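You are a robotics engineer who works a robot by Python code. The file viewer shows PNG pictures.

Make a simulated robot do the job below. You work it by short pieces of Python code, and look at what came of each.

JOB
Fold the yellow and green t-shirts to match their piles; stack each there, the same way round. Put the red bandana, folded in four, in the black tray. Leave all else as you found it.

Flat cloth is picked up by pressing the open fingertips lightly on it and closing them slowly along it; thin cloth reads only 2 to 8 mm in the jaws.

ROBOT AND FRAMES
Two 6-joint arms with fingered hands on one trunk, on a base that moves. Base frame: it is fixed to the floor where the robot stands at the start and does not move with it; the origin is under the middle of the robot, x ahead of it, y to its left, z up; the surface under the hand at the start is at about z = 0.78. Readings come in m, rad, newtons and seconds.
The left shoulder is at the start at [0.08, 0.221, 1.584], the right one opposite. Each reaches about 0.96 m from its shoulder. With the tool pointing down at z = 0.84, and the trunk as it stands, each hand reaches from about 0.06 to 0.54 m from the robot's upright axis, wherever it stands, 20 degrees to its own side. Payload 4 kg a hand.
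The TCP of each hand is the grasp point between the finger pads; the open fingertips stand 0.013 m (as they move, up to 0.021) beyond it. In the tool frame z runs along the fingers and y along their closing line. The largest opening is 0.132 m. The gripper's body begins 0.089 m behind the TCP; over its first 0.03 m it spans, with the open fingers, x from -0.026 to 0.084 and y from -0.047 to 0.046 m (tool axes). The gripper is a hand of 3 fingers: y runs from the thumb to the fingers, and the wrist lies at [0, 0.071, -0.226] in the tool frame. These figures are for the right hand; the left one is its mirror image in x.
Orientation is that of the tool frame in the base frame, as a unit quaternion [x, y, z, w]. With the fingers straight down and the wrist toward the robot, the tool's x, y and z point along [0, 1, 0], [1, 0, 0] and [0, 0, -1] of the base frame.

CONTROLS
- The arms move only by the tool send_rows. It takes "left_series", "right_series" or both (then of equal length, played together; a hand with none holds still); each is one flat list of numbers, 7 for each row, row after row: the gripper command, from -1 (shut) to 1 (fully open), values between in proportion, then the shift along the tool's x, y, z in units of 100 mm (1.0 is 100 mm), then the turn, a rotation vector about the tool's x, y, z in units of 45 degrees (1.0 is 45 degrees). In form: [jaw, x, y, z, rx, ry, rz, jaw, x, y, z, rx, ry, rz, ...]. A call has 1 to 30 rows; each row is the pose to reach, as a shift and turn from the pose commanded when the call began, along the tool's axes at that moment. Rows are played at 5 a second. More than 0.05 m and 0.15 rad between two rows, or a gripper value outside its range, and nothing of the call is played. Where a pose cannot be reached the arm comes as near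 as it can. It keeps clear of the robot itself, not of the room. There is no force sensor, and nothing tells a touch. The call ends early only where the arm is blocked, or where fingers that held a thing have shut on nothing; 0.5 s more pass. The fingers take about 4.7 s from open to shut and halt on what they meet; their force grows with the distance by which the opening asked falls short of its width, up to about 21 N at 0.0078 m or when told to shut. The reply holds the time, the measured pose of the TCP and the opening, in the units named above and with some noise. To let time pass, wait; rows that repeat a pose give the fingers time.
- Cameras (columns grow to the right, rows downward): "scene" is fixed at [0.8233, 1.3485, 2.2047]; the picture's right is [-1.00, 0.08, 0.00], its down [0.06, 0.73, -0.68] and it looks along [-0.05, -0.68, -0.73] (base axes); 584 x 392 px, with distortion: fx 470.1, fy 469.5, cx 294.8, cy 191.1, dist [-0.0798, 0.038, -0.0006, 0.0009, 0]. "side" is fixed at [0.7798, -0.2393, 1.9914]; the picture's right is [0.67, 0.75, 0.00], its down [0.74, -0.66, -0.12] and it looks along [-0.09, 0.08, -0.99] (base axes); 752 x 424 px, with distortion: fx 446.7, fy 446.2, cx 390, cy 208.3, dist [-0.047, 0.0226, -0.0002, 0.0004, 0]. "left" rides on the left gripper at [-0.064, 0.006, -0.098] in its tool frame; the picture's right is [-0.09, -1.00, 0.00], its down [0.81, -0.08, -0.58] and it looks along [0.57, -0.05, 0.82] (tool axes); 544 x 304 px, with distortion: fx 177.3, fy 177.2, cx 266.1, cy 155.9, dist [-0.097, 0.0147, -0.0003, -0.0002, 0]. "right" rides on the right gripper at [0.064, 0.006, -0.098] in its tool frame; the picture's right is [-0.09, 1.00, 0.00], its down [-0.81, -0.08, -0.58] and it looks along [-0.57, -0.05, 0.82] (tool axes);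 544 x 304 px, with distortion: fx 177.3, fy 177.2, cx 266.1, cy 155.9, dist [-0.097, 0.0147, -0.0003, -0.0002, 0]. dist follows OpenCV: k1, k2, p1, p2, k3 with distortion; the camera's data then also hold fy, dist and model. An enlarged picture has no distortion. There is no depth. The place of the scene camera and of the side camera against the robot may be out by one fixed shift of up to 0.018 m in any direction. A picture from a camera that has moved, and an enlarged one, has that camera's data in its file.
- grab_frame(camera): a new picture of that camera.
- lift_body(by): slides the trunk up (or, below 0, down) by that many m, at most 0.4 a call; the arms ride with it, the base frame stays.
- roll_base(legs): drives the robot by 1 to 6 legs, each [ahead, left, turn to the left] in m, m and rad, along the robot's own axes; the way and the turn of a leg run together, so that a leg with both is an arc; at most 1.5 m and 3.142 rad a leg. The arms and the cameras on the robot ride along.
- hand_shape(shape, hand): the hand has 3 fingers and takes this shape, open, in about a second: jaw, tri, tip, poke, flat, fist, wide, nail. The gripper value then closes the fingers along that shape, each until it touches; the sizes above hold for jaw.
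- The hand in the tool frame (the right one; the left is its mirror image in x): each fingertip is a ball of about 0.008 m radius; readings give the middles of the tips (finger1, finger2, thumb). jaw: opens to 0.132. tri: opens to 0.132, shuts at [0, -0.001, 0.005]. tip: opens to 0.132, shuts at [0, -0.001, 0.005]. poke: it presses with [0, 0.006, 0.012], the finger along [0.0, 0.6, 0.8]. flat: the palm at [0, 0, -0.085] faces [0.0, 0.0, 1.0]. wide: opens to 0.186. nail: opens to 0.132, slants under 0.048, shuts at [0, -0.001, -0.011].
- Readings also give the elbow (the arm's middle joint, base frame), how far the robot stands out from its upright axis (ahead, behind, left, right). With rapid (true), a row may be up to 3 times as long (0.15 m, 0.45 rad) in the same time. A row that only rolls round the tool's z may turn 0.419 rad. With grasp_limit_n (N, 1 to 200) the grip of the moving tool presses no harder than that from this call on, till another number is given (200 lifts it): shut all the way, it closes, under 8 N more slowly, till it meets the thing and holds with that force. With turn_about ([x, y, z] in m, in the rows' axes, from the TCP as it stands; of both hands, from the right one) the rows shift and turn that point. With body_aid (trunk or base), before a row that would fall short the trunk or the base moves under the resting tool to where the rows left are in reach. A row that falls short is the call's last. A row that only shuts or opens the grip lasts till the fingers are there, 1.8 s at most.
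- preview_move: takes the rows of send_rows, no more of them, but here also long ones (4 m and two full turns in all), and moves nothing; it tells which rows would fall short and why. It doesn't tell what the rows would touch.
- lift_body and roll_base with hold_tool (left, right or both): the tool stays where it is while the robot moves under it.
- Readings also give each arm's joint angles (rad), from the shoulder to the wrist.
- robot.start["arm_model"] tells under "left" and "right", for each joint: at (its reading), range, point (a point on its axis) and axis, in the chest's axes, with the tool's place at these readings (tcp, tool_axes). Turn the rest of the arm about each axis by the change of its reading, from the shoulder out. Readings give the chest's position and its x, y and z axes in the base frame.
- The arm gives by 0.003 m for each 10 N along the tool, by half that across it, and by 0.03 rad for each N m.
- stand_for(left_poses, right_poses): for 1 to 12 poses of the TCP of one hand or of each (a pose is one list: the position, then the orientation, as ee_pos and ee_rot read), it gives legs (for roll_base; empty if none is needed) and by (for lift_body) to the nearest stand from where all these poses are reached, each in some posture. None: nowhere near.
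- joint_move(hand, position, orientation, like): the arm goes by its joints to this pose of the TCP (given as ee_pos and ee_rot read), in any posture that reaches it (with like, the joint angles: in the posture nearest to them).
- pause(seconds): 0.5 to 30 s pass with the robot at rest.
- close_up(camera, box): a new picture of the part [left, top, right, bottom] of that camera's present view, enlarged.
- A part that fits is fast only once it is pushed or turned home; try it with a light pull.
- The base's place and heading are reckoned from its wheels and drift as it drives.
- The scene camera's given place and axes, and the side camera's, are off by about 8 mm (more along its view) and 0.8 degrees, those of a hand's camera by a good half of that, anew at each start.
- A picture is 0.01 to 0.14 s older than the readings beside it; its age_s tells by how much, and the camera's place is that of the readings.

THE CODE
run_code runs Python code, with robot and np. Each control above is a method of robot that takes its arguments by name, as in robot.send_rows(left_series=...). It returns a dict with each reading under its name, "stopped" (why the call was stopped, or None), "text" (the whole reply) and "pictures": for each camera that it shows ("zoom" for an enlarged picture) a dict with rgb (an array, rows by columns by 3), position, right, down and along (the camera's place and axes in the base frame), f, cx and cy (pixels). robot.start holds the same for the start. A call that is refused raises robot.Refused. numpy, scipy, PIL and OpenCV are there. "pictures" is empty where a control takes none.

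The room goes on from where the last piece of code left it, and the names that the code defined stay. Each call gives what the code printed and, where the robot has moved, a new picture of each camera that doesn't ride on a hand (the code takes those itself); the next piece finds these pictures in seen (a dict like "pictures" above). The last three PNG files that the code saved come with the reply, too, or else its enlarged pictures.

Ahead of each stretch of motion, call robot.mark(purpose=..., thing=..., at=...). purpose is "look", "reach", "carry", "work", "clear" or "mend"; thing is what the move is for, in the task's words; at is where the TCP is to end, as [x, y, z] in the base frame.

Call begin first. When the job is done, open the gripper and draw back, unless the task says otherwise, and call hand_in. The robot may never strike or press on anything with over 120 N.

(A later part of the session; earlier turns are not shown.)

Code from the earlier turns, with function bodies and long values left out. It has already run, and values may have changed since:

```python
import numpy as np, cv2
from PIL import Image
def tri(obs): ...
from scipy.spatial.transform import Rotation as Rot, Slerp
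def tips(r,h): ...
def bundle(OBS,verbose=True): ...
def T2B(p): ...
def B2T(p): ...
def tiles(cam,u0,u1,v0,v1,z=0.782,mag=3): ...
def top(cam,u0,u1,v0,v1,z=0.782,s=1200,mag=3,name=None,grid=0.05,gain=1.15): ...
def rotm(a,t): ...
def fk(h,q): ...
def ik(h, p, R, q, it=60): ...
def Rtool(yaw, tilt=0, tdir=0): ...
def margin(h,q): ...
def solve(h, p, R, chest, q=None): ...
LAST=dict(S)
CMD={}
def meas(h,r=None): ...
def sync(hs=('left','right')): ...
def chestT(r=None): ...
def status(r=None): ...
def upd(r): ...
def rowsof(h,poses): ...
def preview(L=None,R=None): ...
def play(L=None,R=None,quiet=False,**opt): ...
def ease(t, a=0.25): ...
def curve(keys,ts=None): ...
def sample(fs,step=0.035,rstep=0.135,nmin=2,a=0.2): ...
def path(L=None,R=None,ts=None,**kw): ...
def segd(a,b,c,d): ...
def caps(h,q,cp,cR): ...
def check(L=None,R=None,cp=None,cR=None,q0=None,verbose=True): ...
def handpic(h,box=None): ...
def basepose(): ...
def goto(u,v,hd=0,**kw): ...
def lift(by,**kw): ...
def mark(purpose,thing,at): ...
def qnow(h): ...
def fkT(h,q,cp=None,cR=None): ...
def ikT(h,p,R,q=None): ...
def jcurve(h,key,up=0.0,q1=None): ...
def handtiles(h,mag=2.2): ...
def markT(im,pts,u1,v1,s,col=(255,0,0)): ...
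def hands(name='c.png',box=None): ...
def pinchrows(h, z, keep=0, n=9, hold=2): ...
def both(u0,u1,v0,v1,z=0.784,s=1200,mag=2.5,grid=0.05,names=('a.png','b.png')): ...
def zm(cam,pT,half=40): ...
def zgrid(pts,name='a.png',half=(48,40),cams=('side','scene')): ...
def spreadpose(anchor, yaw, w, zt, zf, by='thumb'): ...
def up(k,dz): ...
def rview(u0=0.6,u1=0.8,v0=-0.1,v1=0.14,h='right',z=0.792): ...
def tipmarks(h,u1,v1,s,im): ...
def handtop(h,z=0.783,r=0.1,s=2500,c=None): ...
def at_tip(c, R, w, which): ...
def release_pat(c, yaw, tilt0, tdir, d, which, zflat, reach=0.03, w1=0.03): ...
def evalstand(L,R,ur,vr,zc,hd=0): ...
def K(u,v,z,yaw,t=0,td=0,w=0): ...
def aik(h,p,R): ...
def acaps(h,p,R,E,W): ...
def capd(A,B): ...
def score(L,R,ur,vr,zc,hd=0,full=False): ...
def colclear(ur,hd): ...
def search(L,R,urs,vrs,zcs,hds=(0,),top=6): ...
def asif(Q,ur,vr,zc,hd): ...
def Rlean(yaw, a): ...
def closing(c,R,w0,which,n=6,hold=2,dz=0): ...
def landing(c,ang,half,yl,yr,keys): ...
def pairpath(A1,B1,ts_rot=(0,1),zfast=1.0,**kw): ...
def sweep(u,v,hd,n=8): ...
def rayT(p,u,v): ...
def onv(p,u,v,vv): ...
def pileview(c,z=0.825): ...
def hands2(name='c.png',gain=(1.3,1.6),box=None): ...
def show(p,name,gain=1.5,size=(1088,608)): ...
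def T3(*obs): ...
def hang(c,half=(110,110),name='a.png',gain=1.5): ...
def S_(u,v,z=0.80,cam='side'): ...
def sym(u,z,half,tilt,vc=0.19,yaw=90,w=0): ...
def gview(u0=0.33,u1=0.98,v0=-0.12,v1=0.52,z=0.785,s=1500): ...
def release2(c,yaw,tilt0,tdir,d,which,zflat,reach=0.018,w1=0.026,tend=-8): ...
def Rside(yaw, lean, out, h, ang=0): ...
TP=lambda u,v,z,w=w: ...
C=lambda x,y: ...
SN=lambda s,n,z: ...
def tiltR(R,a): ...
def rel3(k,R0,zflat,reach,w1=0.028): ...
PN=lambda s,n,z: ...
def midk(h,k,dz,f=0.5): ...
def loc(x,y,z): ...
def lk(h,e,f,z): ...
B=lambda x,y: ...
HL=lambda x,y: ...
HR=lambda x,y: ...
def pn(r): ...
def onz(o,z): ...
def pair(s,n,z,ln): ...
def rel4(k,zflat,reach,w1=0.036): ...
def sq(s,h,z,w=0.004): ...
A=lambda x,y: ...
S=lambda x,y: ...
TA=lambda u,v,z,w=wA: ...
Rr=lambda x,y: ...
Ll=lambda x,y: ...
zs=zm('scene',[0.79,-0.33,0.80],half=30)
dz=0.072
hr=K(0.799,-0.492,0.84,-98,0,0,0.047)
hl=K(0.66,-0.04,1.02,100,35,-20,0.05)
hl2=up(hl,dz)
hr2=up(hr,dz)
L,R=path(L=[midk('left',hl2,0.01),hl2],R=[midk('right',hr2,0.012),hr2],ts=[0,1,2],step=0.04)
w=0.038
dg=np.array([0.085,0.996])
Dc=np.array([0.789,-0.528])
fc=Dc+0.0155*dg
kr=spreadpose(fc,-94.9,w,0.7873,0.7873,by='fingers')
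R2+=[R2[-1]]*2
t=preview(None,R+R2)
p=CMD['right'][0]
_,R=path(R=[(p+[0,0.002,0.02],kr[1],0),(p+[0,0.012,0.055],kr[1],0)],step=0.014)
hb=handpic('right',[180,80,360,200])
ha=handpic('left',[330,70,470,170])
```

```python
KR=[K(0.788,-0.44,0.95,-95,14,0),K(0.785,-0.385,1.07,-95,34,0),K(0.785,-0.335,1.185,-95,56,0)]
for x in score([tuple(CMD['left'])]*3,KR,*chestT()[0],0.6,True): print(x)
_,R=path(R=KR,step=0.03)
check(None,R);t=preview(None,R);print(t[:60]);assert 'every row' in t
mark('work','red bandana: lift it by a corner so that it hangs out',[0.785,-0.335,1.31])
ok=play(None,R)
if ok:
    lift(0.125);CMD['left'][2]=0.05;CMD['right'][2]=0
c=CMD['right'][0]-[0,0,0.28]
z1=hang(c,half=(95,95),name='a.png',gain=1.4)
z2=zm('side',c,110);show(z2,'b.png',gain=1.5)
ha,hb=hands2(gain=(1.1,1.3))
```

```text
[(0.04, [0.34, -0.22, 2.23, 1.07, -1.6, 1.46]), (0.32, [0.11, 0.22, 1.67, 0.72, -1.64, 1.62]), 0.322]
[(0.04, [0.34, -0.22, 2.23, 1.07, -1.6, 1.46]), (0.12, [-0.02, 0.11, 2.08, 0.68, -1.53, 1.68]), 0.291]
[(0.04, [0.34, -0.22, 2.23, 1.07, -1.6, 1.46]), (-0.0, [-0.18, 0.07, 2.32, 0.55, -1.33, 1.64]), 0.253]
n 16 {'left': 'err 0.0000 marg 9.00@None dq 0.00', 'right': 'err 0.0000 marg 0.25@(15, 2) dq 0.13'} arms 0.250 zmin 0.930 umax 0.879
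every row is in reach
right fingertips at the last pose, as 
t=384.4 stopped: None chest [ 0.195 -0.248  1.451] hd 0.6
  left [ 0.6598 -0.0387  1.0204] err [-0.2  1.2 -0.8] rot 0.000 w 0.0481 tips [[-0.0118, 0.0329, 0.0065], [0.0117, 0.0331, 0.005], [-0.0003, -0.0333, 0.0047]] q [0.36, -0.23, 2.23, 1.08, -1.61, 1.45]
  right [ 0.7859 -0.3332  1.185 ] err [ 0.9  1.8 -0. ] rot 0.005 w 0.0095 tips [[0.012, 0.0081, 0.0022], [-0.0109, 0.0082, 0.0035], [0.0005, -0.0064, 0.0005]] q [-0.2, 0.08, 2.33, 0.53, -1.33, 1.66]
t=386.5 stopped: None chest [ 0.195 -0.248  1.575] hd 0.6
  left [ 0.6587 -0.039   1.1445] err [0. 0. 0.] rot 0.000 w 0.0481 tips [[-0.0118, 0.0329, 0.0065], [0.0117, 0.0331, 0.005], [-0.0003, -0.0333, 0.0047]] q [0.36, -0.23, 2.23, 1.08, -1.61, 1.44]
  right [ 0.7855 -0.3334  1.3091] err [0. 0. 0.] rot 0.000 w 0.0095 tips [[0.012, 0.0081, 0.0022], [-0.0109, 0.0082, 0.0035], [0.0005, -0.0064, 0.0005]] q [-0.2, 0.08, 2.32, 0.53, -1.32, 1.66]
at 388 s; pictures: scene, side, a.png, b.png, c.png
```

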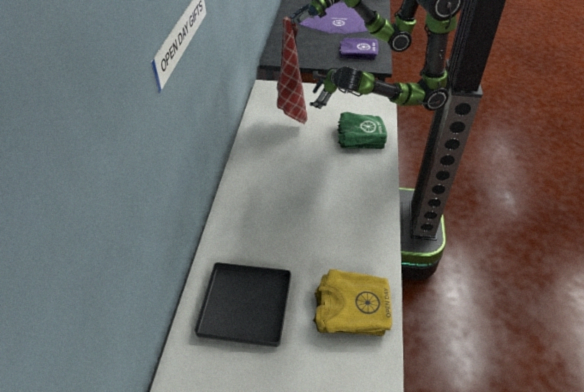

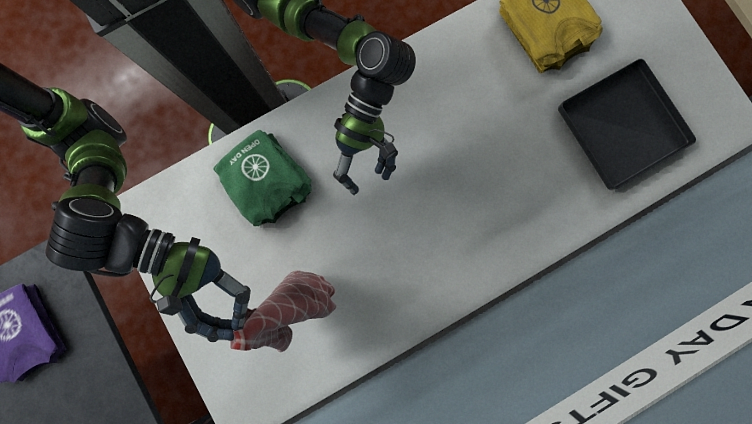

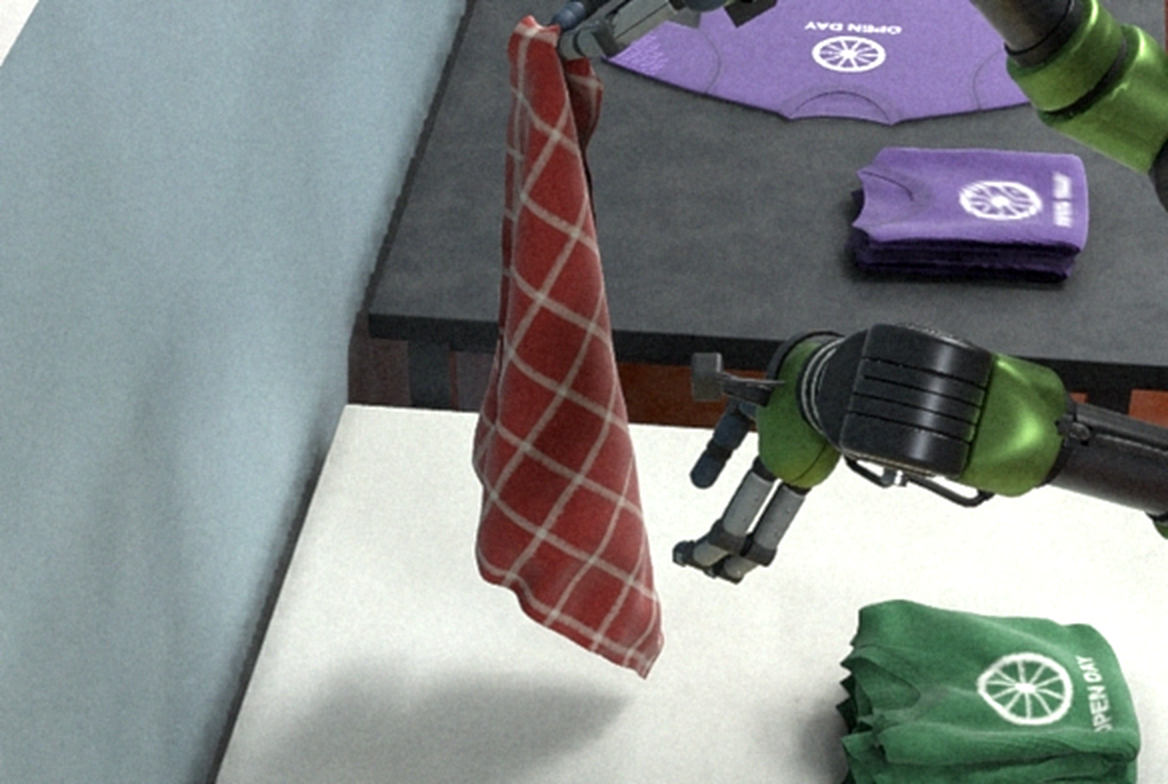

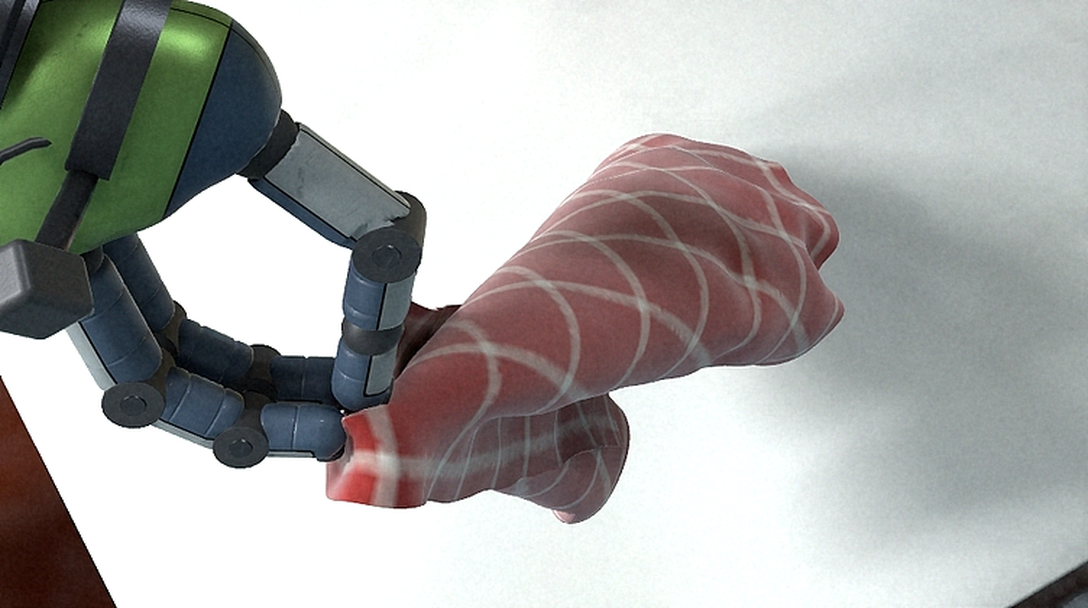

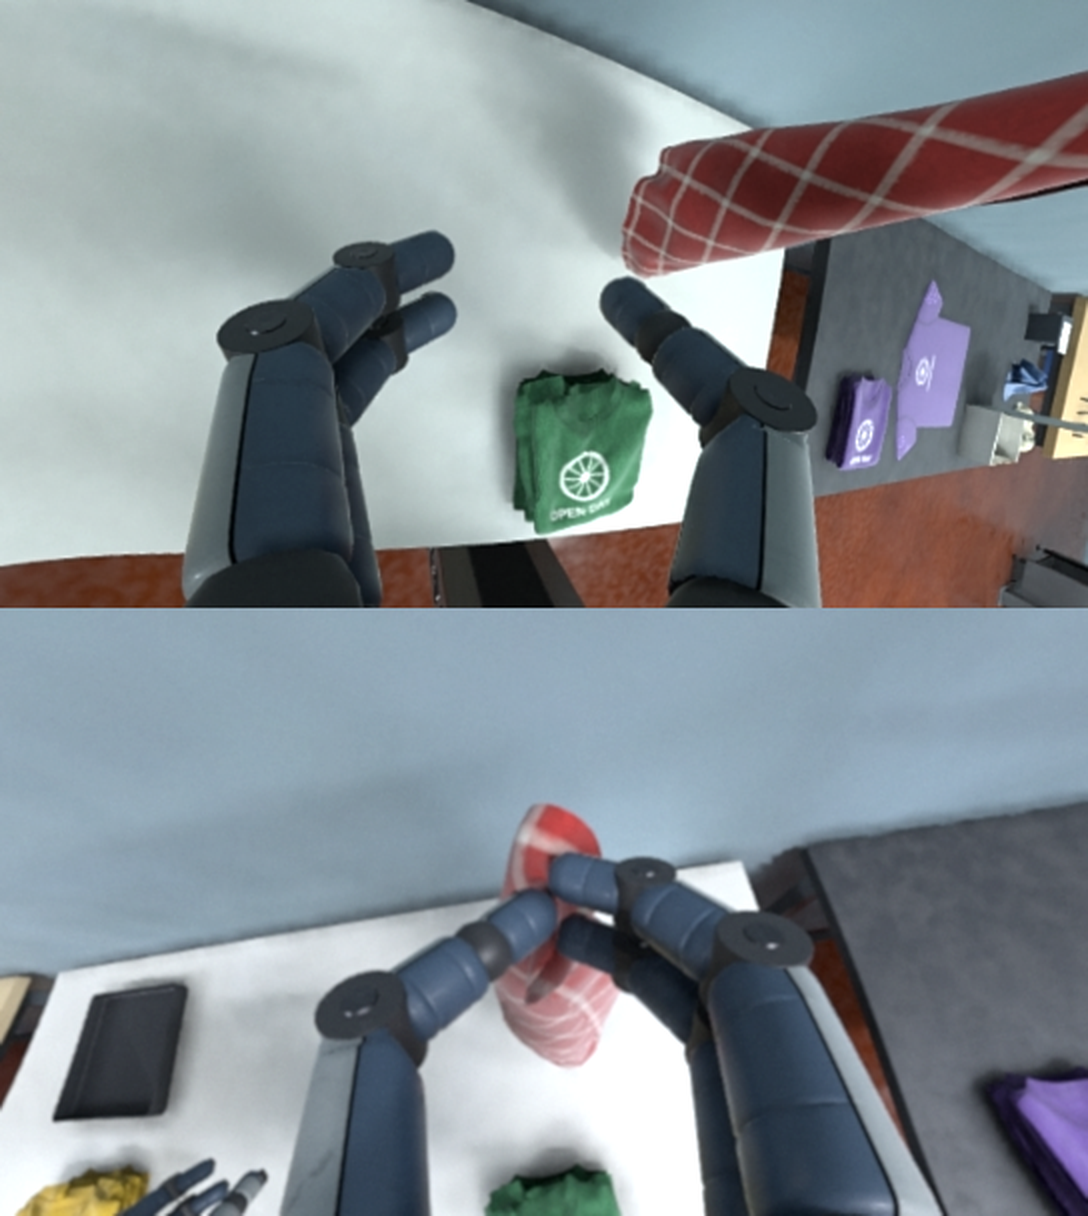

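```python
u0,v0,h0=basepose()
kr=K(0.79,-0.33,1.309,-160,50,0,0);kl=K(0.645,-0.17,1.03,55,58,-35,0.05)
print(score([kl],[kr],*chestT()[0],0.6,True))
L,R=path(L=[midk('left',kl,0.0),kl],R=[midk('right',kr,0),kr],ts=[0,1,2],step=0.03,rstep=0.11)
check(L,R);t=preview(L,R);print(t[:100]);assert 'every row' in t
mark('reach','red bandana, the next corner',[0.72,0.14,0.96])
ok=play(L,R)
if ok:
    goto(0.17,0.19,0);CMD['left'][2]=0.05;CMD['right'][2]=0
c=CMD['right'][0]-[0,0,0.33]
z1=hang(c,half=(85,85),name='a.png',gain=1.4)
z2=zm('side',c,100);show(z2,'b.png',gain=1.5)
ha,hb=hands2(gain=(1.2,1.3))
```

```text
[[(0.1, [0.07, -0.31, 1.82, 1.16, -1.46, 0.37]), (-0.01, [-0.34, 0.01, 2.29, -0.19, -0.77, 3.02]), 0.257]]
n 13 {'left': 'err 0.0001 marg 0.34@(0, 2) dq 0.11', 'right': 'err 0.0057 marg 0.00@(12, 5) dq 0.16'} arms 0.244 zmin 1.047 umax 0.820
every row is in reach
left fingertips at the last pose, as now bent (base frame): [[0.628, -0.288, 1
t=394.0 stopped: None chest [ 0.195 -0.248  1.575] hd 0.6
  left [ 0.646  -0.1707  1.0311] err [ 1.  -0.7  1.1] rot 0.005 w 0.0481 tips [[-0.0118, 0.0329, 0.0065], [0.0117, 0.0331, 0.005], [-0.0001, -0.0335, 0.0051]] q [0.08, -0.32, 1.84, 1.16, -1.46, 0.37]
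  right [ 0.79   -0.3303  1.31  ] err [ 0.  -0.3  1. ] rot 0.010 w 0.0026 tips [[0.0113, 0.0026, 0.0032], [-0.0118, 0.0058, 0.0028], [0.0004, -0.0018, 0.0004]] q [-0.36, 0.01, 2.31, -0.19, -0.78, 3.01]
base [0.178  0.185  0.0004]
t=397.4 stopped: None chest [0.175 0.19  1.575] hd 0.0
  left [0.6271 0.2628 1.0313] err [0. 0. 0.] rot 0.000 w 0.0481 tips [[-0.0118, 0.0329, 0.0065], [0.0117, 0.0331, 0.005], [-0.0001, -0.0335, 0.0051]] q [0.09, -0.32, 1.84, 1.16, -1.46, 0.37]
  right [0.7692 0.1017 1.3096] err [0. 0. 0.] rot 0.000 w 0.002 tips [[0.0113, 0.0026, 0.0032], [-0.0115, 0.0048, 0.0044], [0.0004, -0.0018, 0.0004]] q [-0.35, 0.01, 2.3, -0.19, -0.78, 3.01]
at 399 s; pictures: scene, side, a.png, b.png, c.png
```

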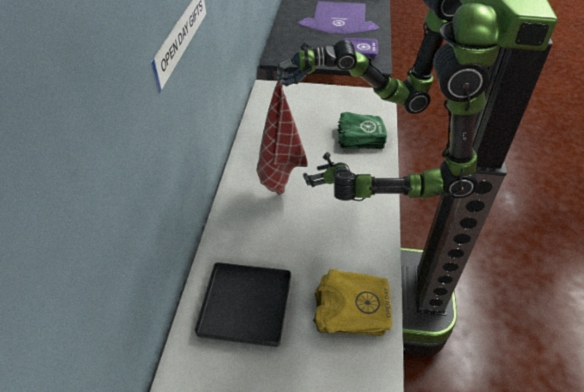

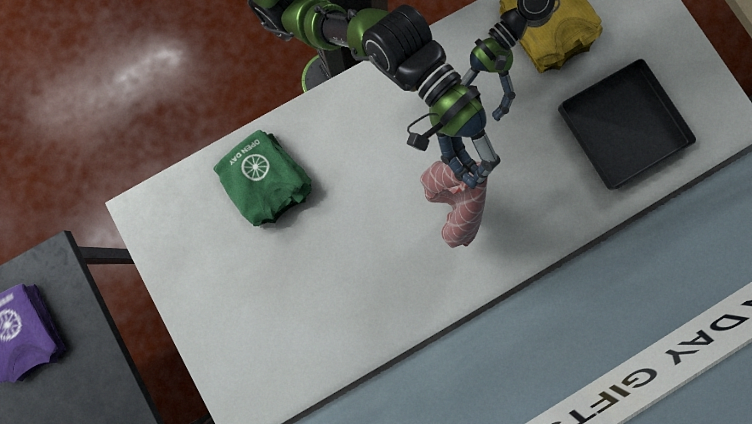

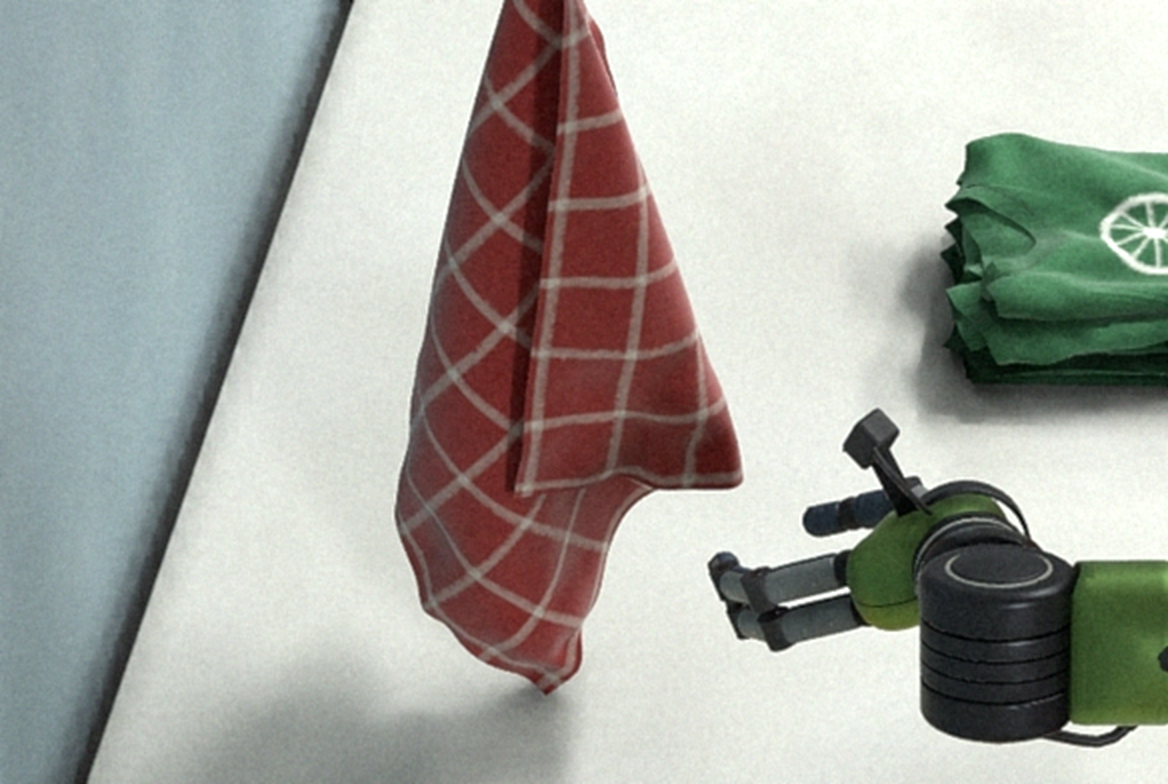

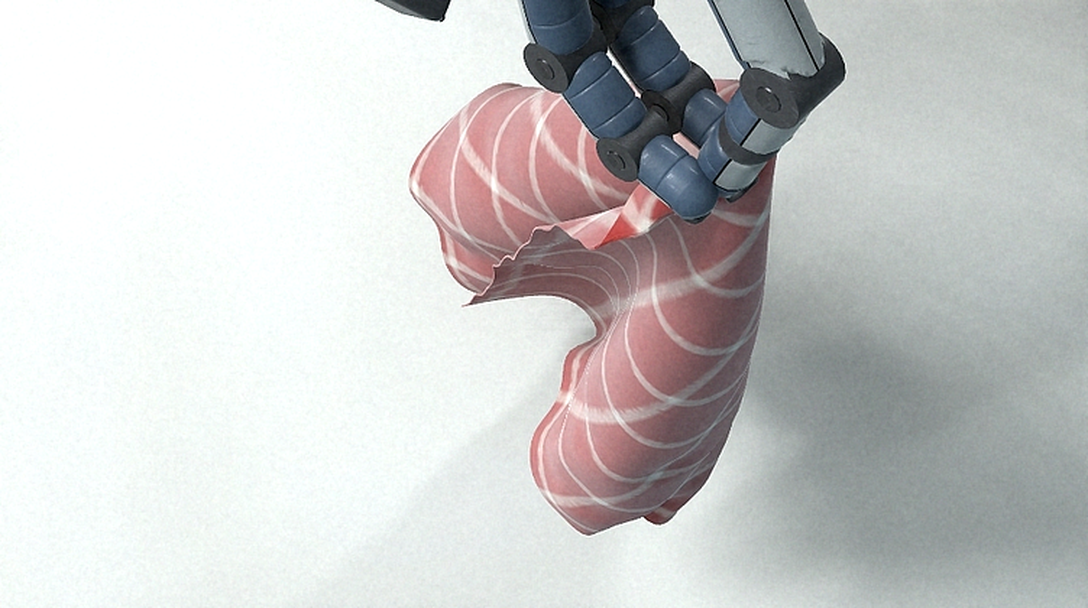

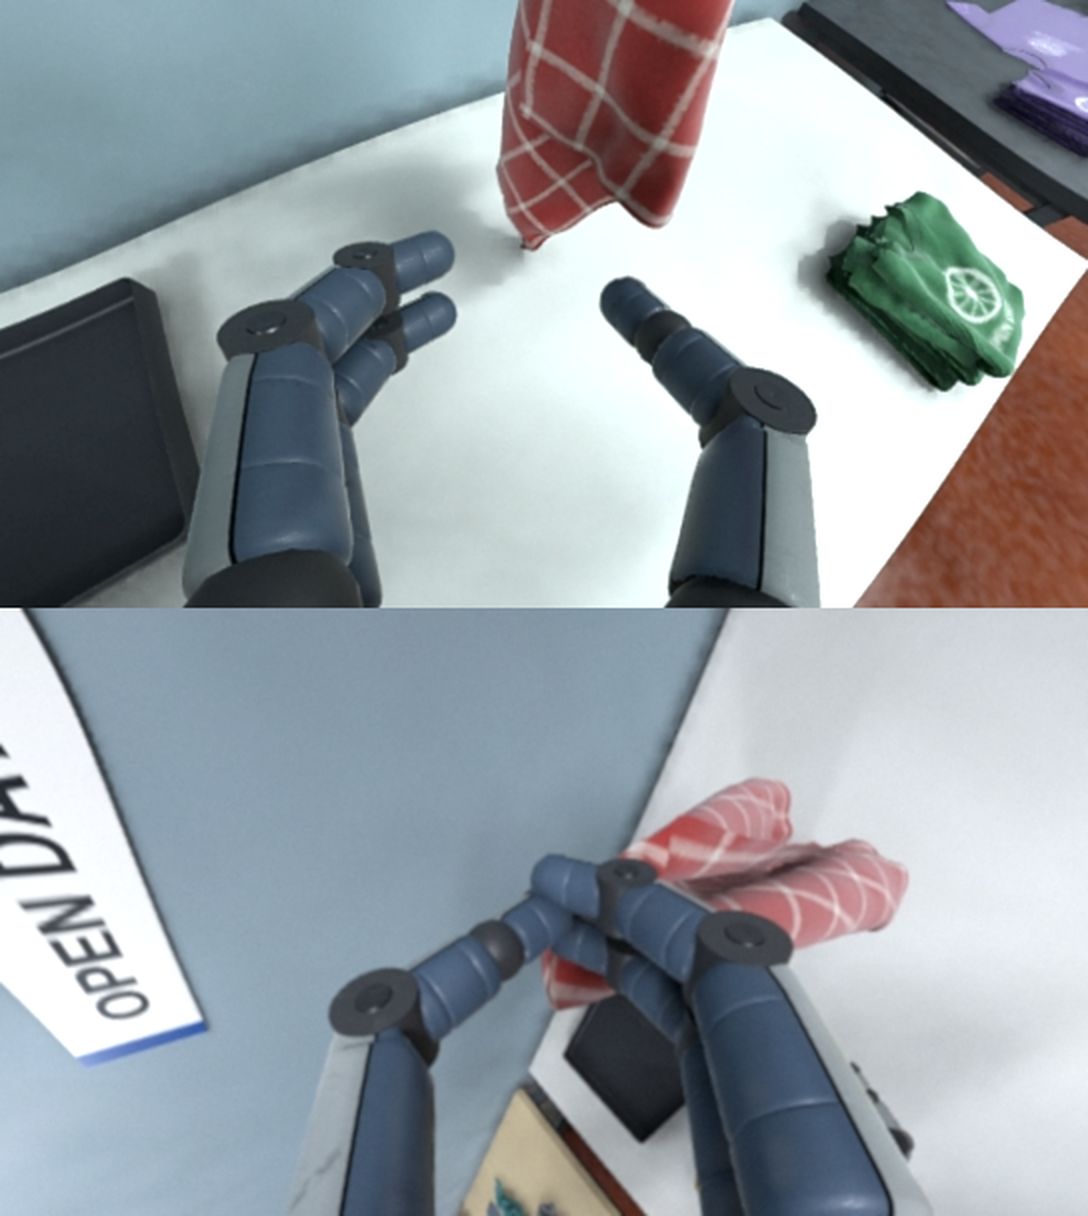

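```python
zs=zm('scene',CMD['right'][0],half=16);show(zs,'a.png',gain=1.7,size=(1168,784))
zr=handpic('right',[230,100,350,215]);show(zr,'b.png',gain=1.5,size=(1088,614))
zl=handpic('left',[210,0,400,135]);show(zl,'c.png',gain=1.4,size=(1088,614))
A=lambda x,y:(z1,x*z1['rgb'].shape[1]/1168,y*z1['rgb'].shape[0]/784)
B=lambda x,y:(z2,x*z2['rgb'].shape[1]/1088,y*z2['rgb'].shape[0]/608)
HL=lambda x,y:(ha,x/2,y/2);HR=lambda x,y:(hb,x/2,(y-608)/2)
print('A',T3(A(517,493),HL(522,113)))
print('A+1',T3(A(612,478),HL(592,155)))
print('A+2',T3(A(690,480),HL(620,195)))
print('A up1',T3(A(533,428),HL(535,48)))
print('near lobe',T3(A(738,487),HL(660,226)),T3(A(738,487),B(413,180)))
print('C',T3(A(547,692),HL(524,249)))
print('far lobe',T3(A(398,515),B(585,533)))
print('B',T3(B(465,304),HR(813,845)))
```

```text
A (array([0.8028, 0.1484, 0.9426]), [0.0015, 0.0015])
A+1 (array([0.7534, 0.1069, 0.9218]), [0.0012, 0.0012])
A+2 (array([0.7052, 0.1151, 0.929 ]), [0.0021, 0.0021])
A up1 (array([0.7907, 0.1515, 1.0001]), [0.0037, 0.0037])
near lobe (array([0.6819, 0.0681, 0.8845]), [0.0009, 0.0009]) (array([0.6834, 0.0916, 0.9067]), [0.0035, 0.0035])
C (array([0.7885, 0.1413, 0.7629]), [0.0043, 0.0043])
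far lobe (array([0.8794, 0.0869, 0.8558]), [0.0103, 0.0103])
B (array([0.7507, 0.088 , 0.9247]), [0.0069, 0.0069])
at 401 s; pictures: a.png, b.png, c.png
```

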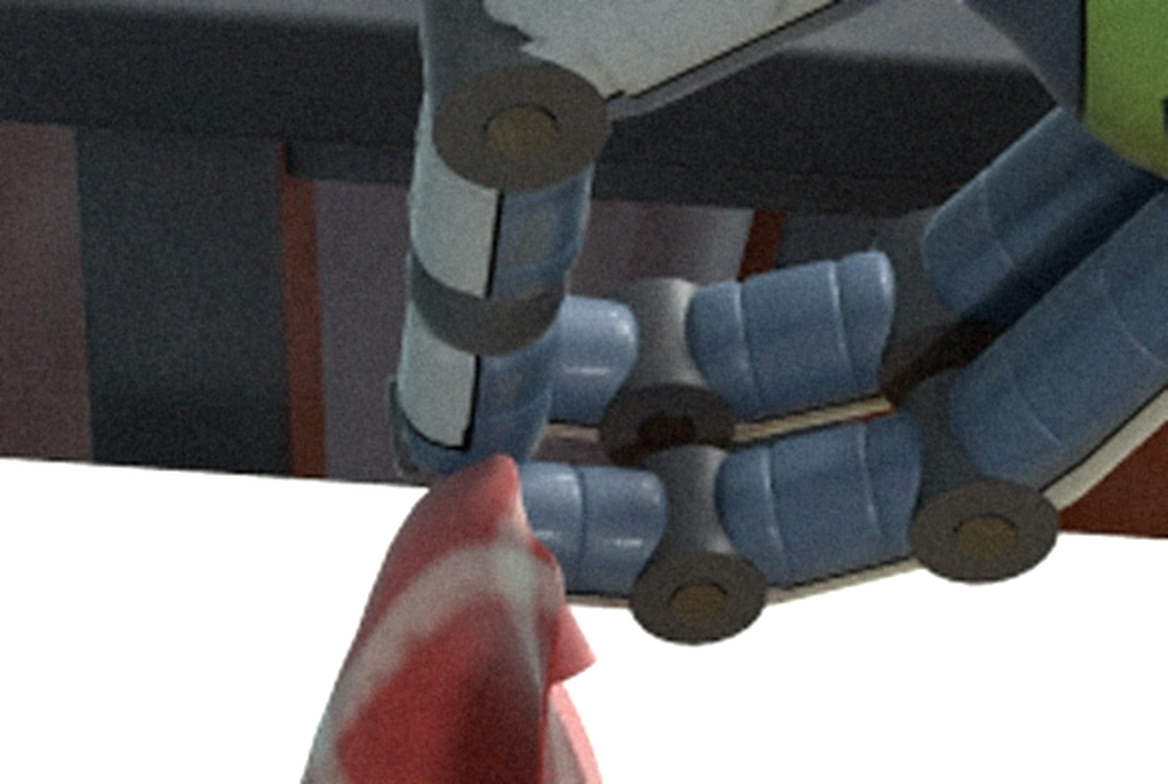

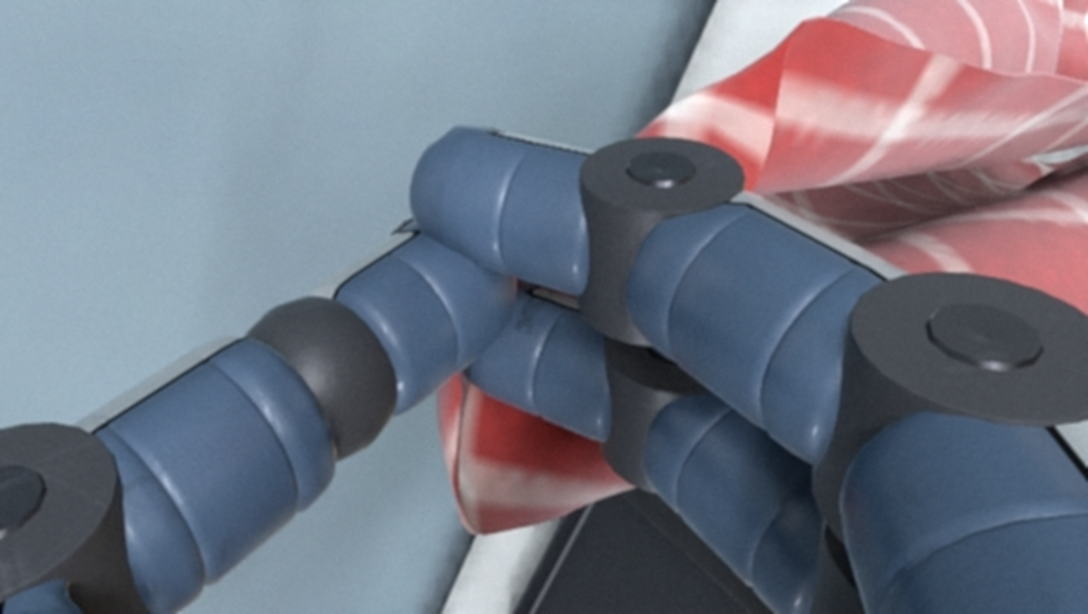

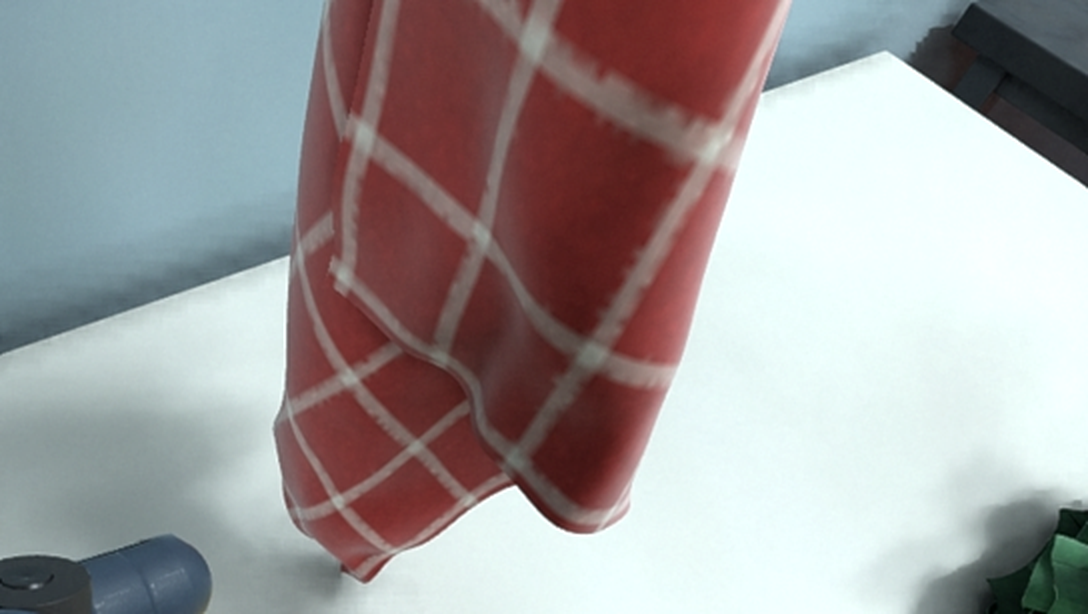

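```python
p,R0,_=CMD['right']
def rz(a): return Rot.from_euler('z',a,degrees=True).as_matrix()
KR=[(p+[-0.005,-0.003,0.0],rz(45)@R0,0),(p+[-0.01,-0.006,0.0],rz(88)@R0,0)]
for x in score([tuple(CMD['left'])]*2,KR,*chestT()[0],0,True): print(x)
_,R=path(R=KR,step=0.03,rstep=0.14)
t=preview(None,R);print(t[:100],len(R));assert 'every row' in t
ok=play(None,R)
c=CMD['right'][0]-[0,0,0.33]
z1=zm('scene',c,70);z2=zm('side',c,90);ha=handpic('left');hb=handpic('right')
show(z1,'a.png',1.4,(1168,784));show(z2,'b.png',gain=1.5)
Image.fromarray(np.clip(np.vstack([ha['rgb']*1.2,hb['rgb']*1.3]),0,255).astype(np.uint8)).resize((1088,1216),Image.LANCZOS).save('c.png')
```

```text
[(0.1, [0.07, -0.31, 1.83, 1.16, -1.45, 0.37]), (0.1, [0.11, 0.15, 2.12, 1.24, -1.25, 2.06]), 0.264]
[(0.1, [0.07, -0.31, 1.83, 1.16, -1.45, 0.37]), (0.11, [0.17, 0.51, 1.58, 1.73, -1.9, 1.84]), 0.263]
every row is in reach
right fingertips at the last pose, as now bent (base frame): [[0.775, -0.066,  14
t=403.9 stopped: None chest [0.176 0.188 1.575] hd 0.0
  left [0.6271 0.2615 1.0314] err [ 0.1 -1.3  0.1] rot 0.003 w 0.0481 tips [[-0.0118, 0.0329, 0.0065], [0.0117, 0.0331, 0.005], [-0.0001, -0.0335, 0.0051]] q [0.09, -0.32, 1.84, 1.16, -1.46, 0.37]
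  right [0.759  0.094  1.3094] err [-0.1 -1.8 -0.2] rot 0.002 w 0.002 tips [[0.0113, 0.0026, 0.0032], [-0.0115, 0.0048, 0.0044], [0.0005, -0.003, 0.0004]] q [0.17, 0.5, 1.6, 1.73, -1.89, 1.85]
at 404 s; pictures: scene, side, a.png, b.png, c.png
```

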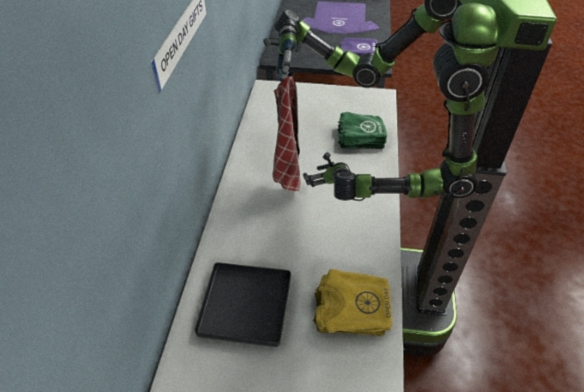

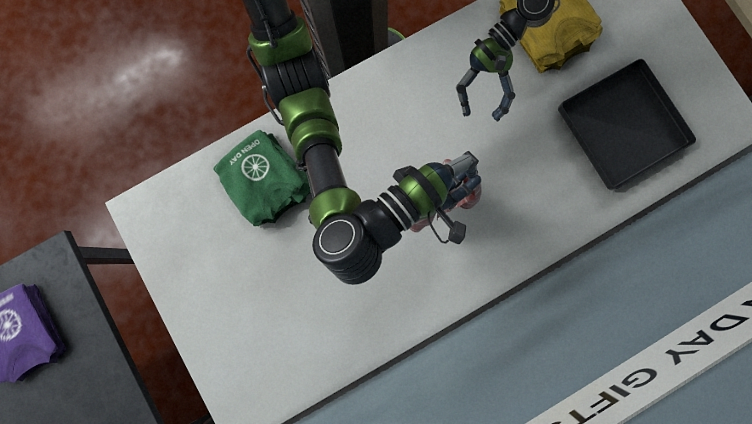

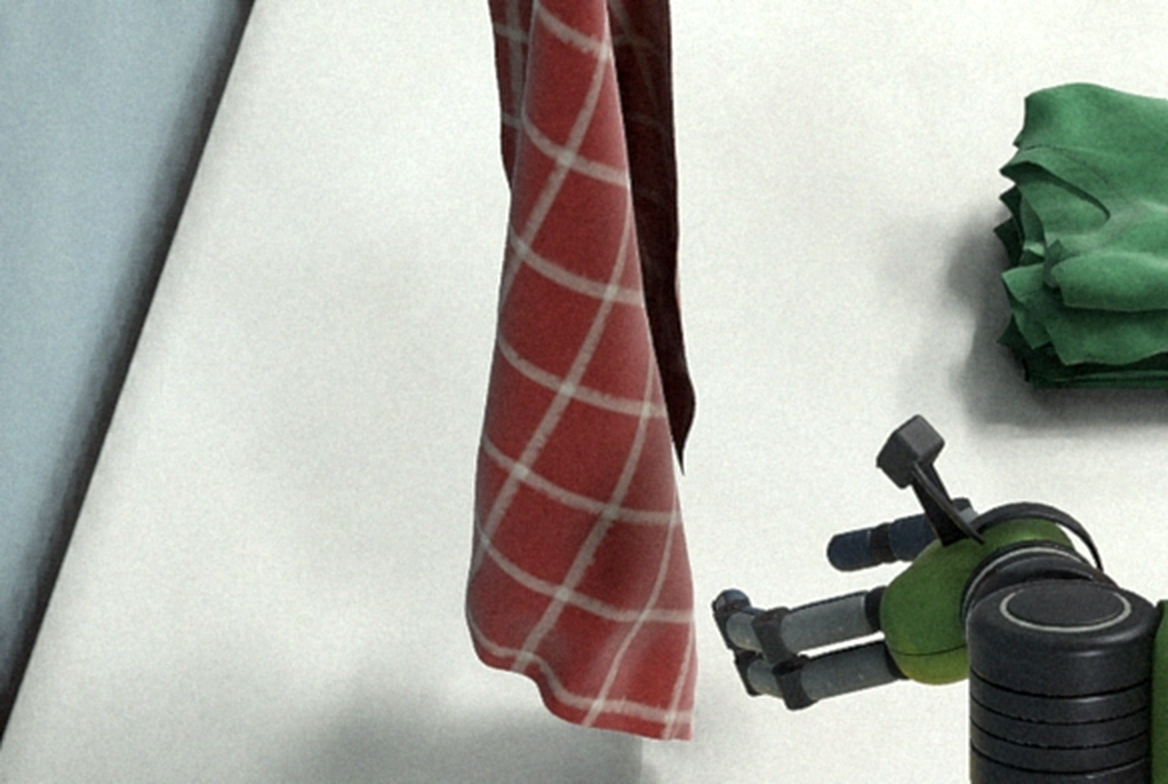

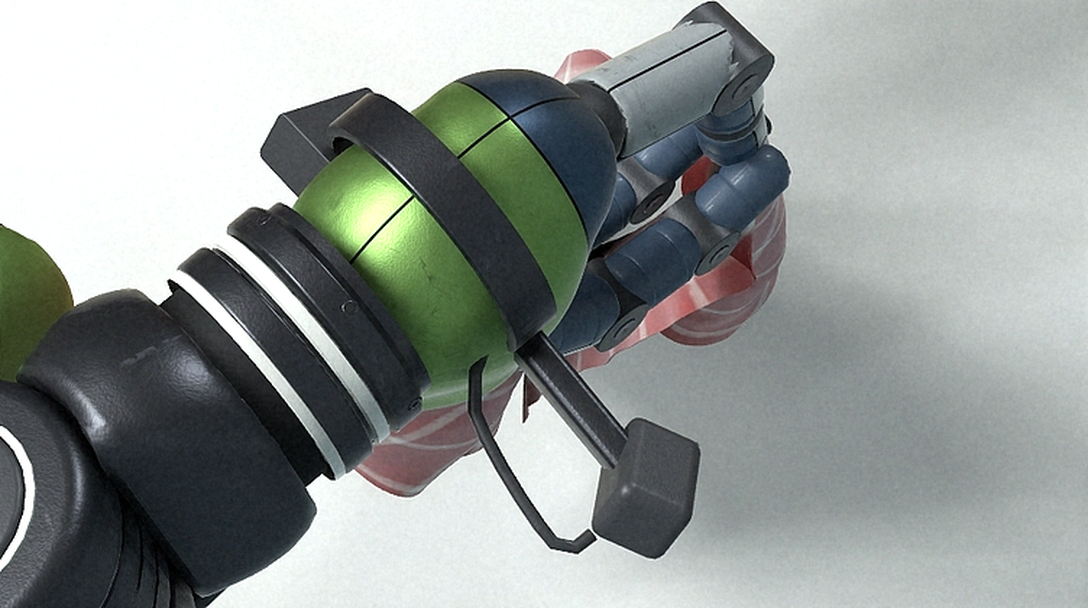

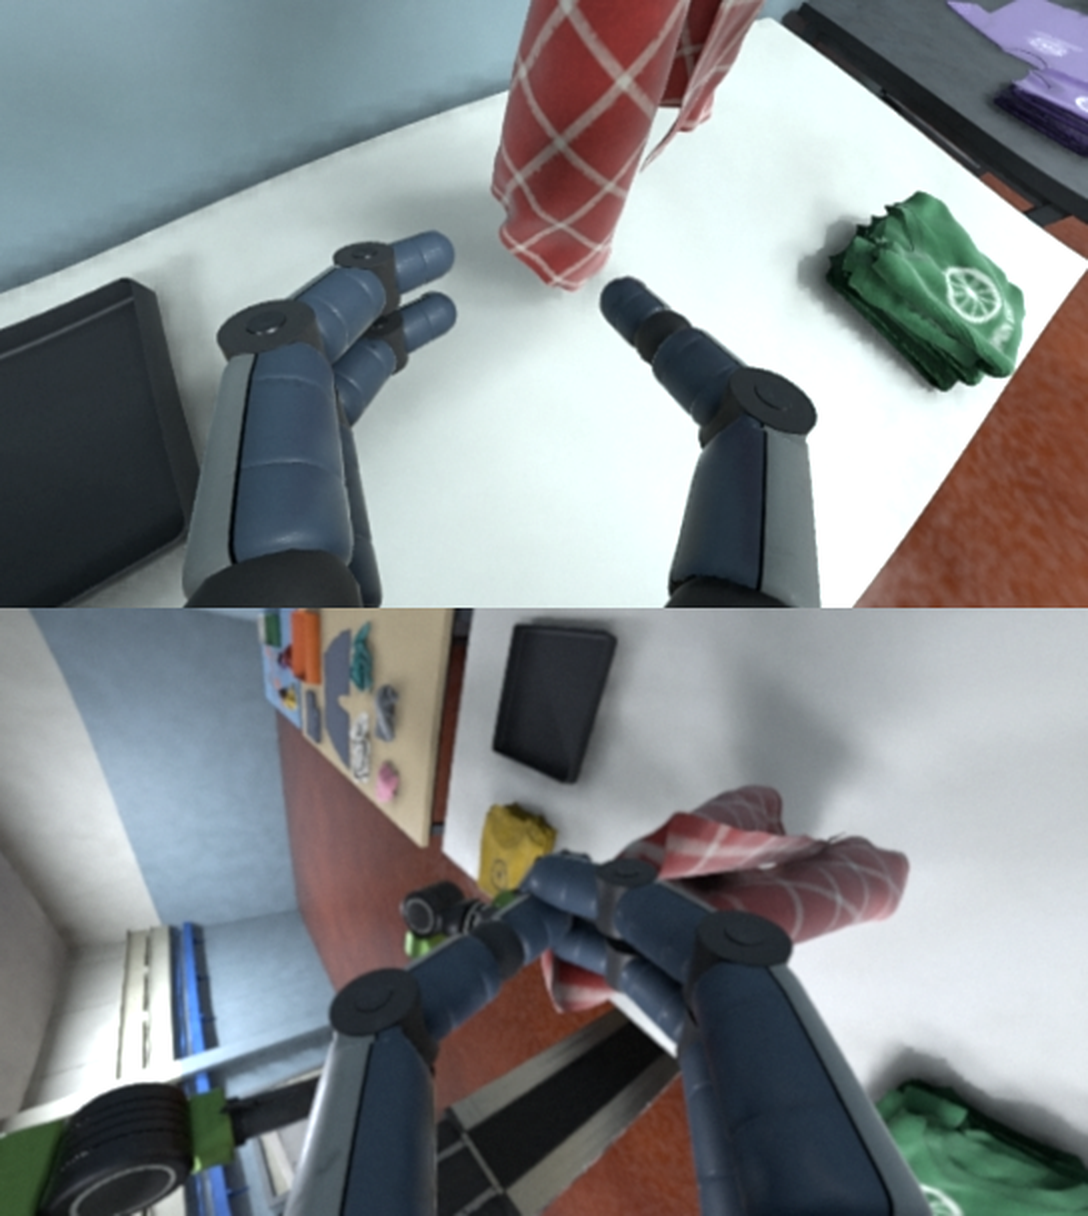

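```python
zl=handpic('left',[250,0,400,120]);z1=zm('scene',[0.73,0.10,0.96],36);zr=handpic('right',[300,80,480,220])
show(zl,'a.png',gain=1.5,size=(1088,614));show(z1,'b.png',1.8,(1168,784));show(zr,'c.png',gain=1.5,size=(1088,614))
print(B2T(zl['position']))
```

```text
[0.58910117 0.29267827 1.1386049 ]
at 405 s; pictures: a.png, b.png, c.png
```

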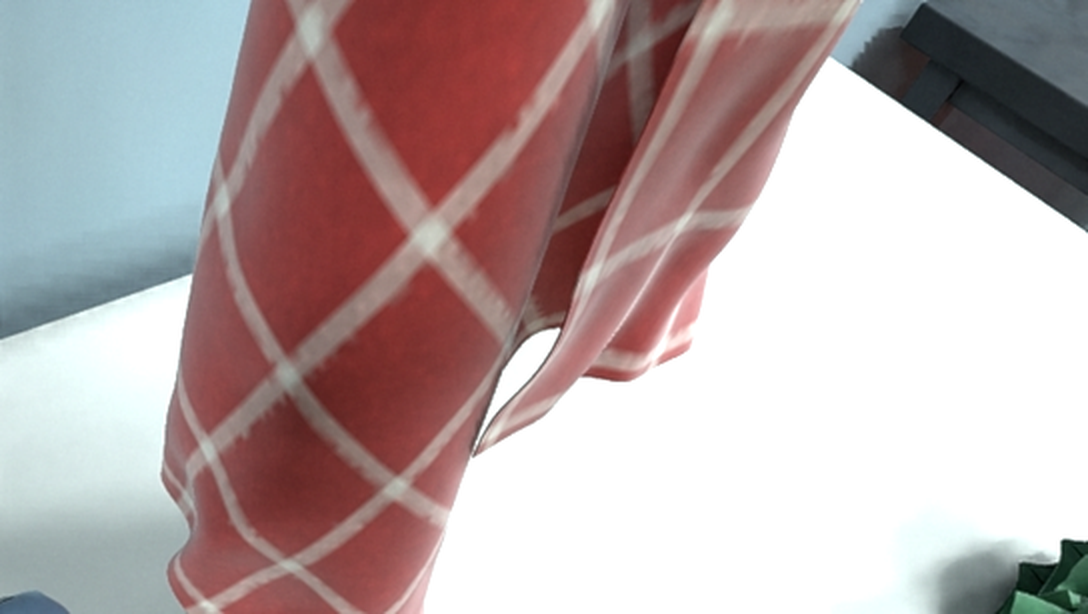

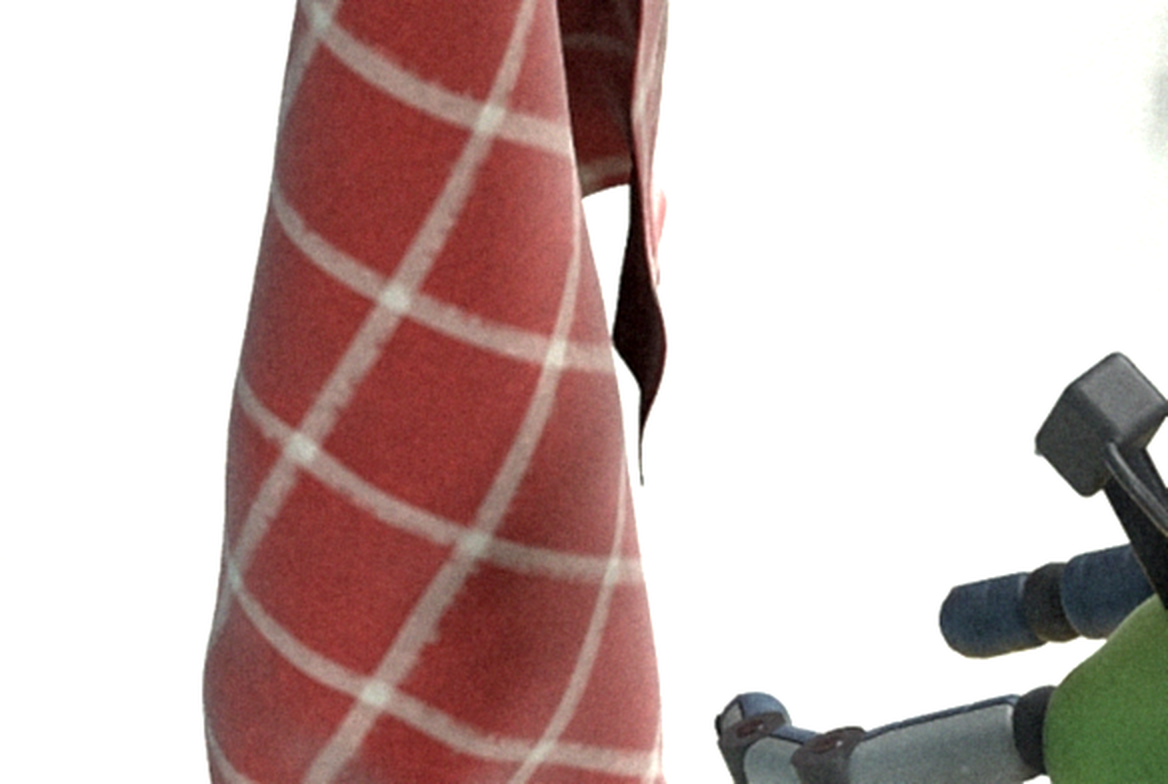

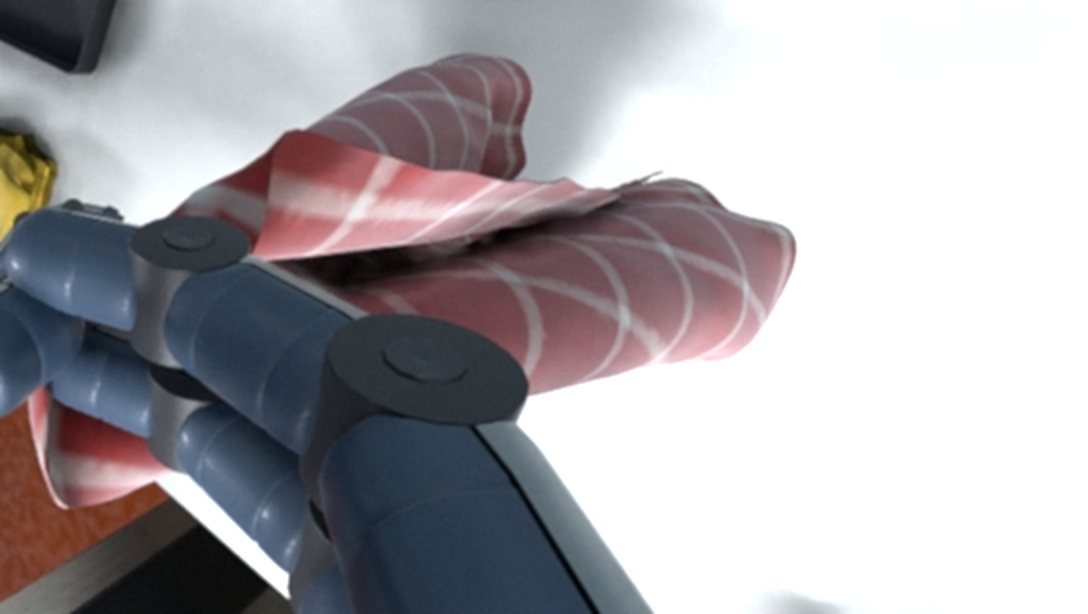

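```python
import copy
Sc=lambda x,y,p=None:(p or z1,x*z1['rgb'].shape[1]/1168,y*z1['rgb'].shape[0]/784)
Ll=lambda x,y:(zl,x*zl['rgb'].shape[1]/1088,y*zl['rgb'].shape[0]/614)
tp=np.array([B2T(x) for x in tips(LAST,'left')]);print(tp.round(4))
o,d=rayT(*Sc(975,620));e=tp[2]-(o+d*((tp[2]-o)@d/(d@d)));print('offset odo-world (perp)',e.round(4))
z1c=dict(z1);z1c['position']=np.array(z1['position'])+T2B(e)-T2B([0,0,0])
for nm,s,l in[('A',(642,486),(473,457)),('up1',(661,290),(578,293)),('up2',(637,120),(700,15)),('bot1',(613,340),(547,412)),('cone x1',(397,298),(222,192)),('cone x2',(475,543),(430,237)),('cone x3',(375,692),(287,375))]:
    print(nm,T3(Sc(*s,z1c),Ll(*l)))
for z in(0.94,0.95,0.96):
    o,d=rayT(*Ll(473,457));a_=o+d*(z-o[2])/d[2];o,d=rayT(*Sc(642,486,z1c));print(z,a_.round(4),(o+d*(z-o[2])/d[2]).round(4))
```

```text
[[0.6557 0.2816 1.0379]
 [0.6446 0.2896 1.0188]
 [0.6114 0.2316 1.0288]]
offset odo-world (perp) [-0.0108 -0.0048  0.0043]
A (array([0.702 , 0.1177, 0.9563]), [0.0005, 0.0005])
up1 (array([0.6986, 0.1095, 1.0118]), [0.0002, 0.0002])
up2 (array([0.7037, 0.1083, 1.0644]), [0.0012, 0.0012])
bot1 (array([0.7179, 0.0559, 0.9408]), [0.0048, 0.0048])
cone x1 (array([0.7516, 0.1762, 1.0395]), [0.0165, 0.0165])
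cone x2 (array([0.7316, 0.1545, 0.9992]), [0.0242, 0.0242])
cone x3 (array([0.7648, 0.1555, 0.9366]), [0.0163, 0.0163])
0.94 [0.7125 0.1013 0.94  ] [0.7041 0.1008 0.94  ]
0.95 [0.7063 0.1109 0.95  ] [0.7028 0.1116 0.95  ]
0.96 [0.7    0.1206 0.96  ] [0.7014 0.1224 0.96  ]
at 405 s; pictures: none, as the robot has not moved
```

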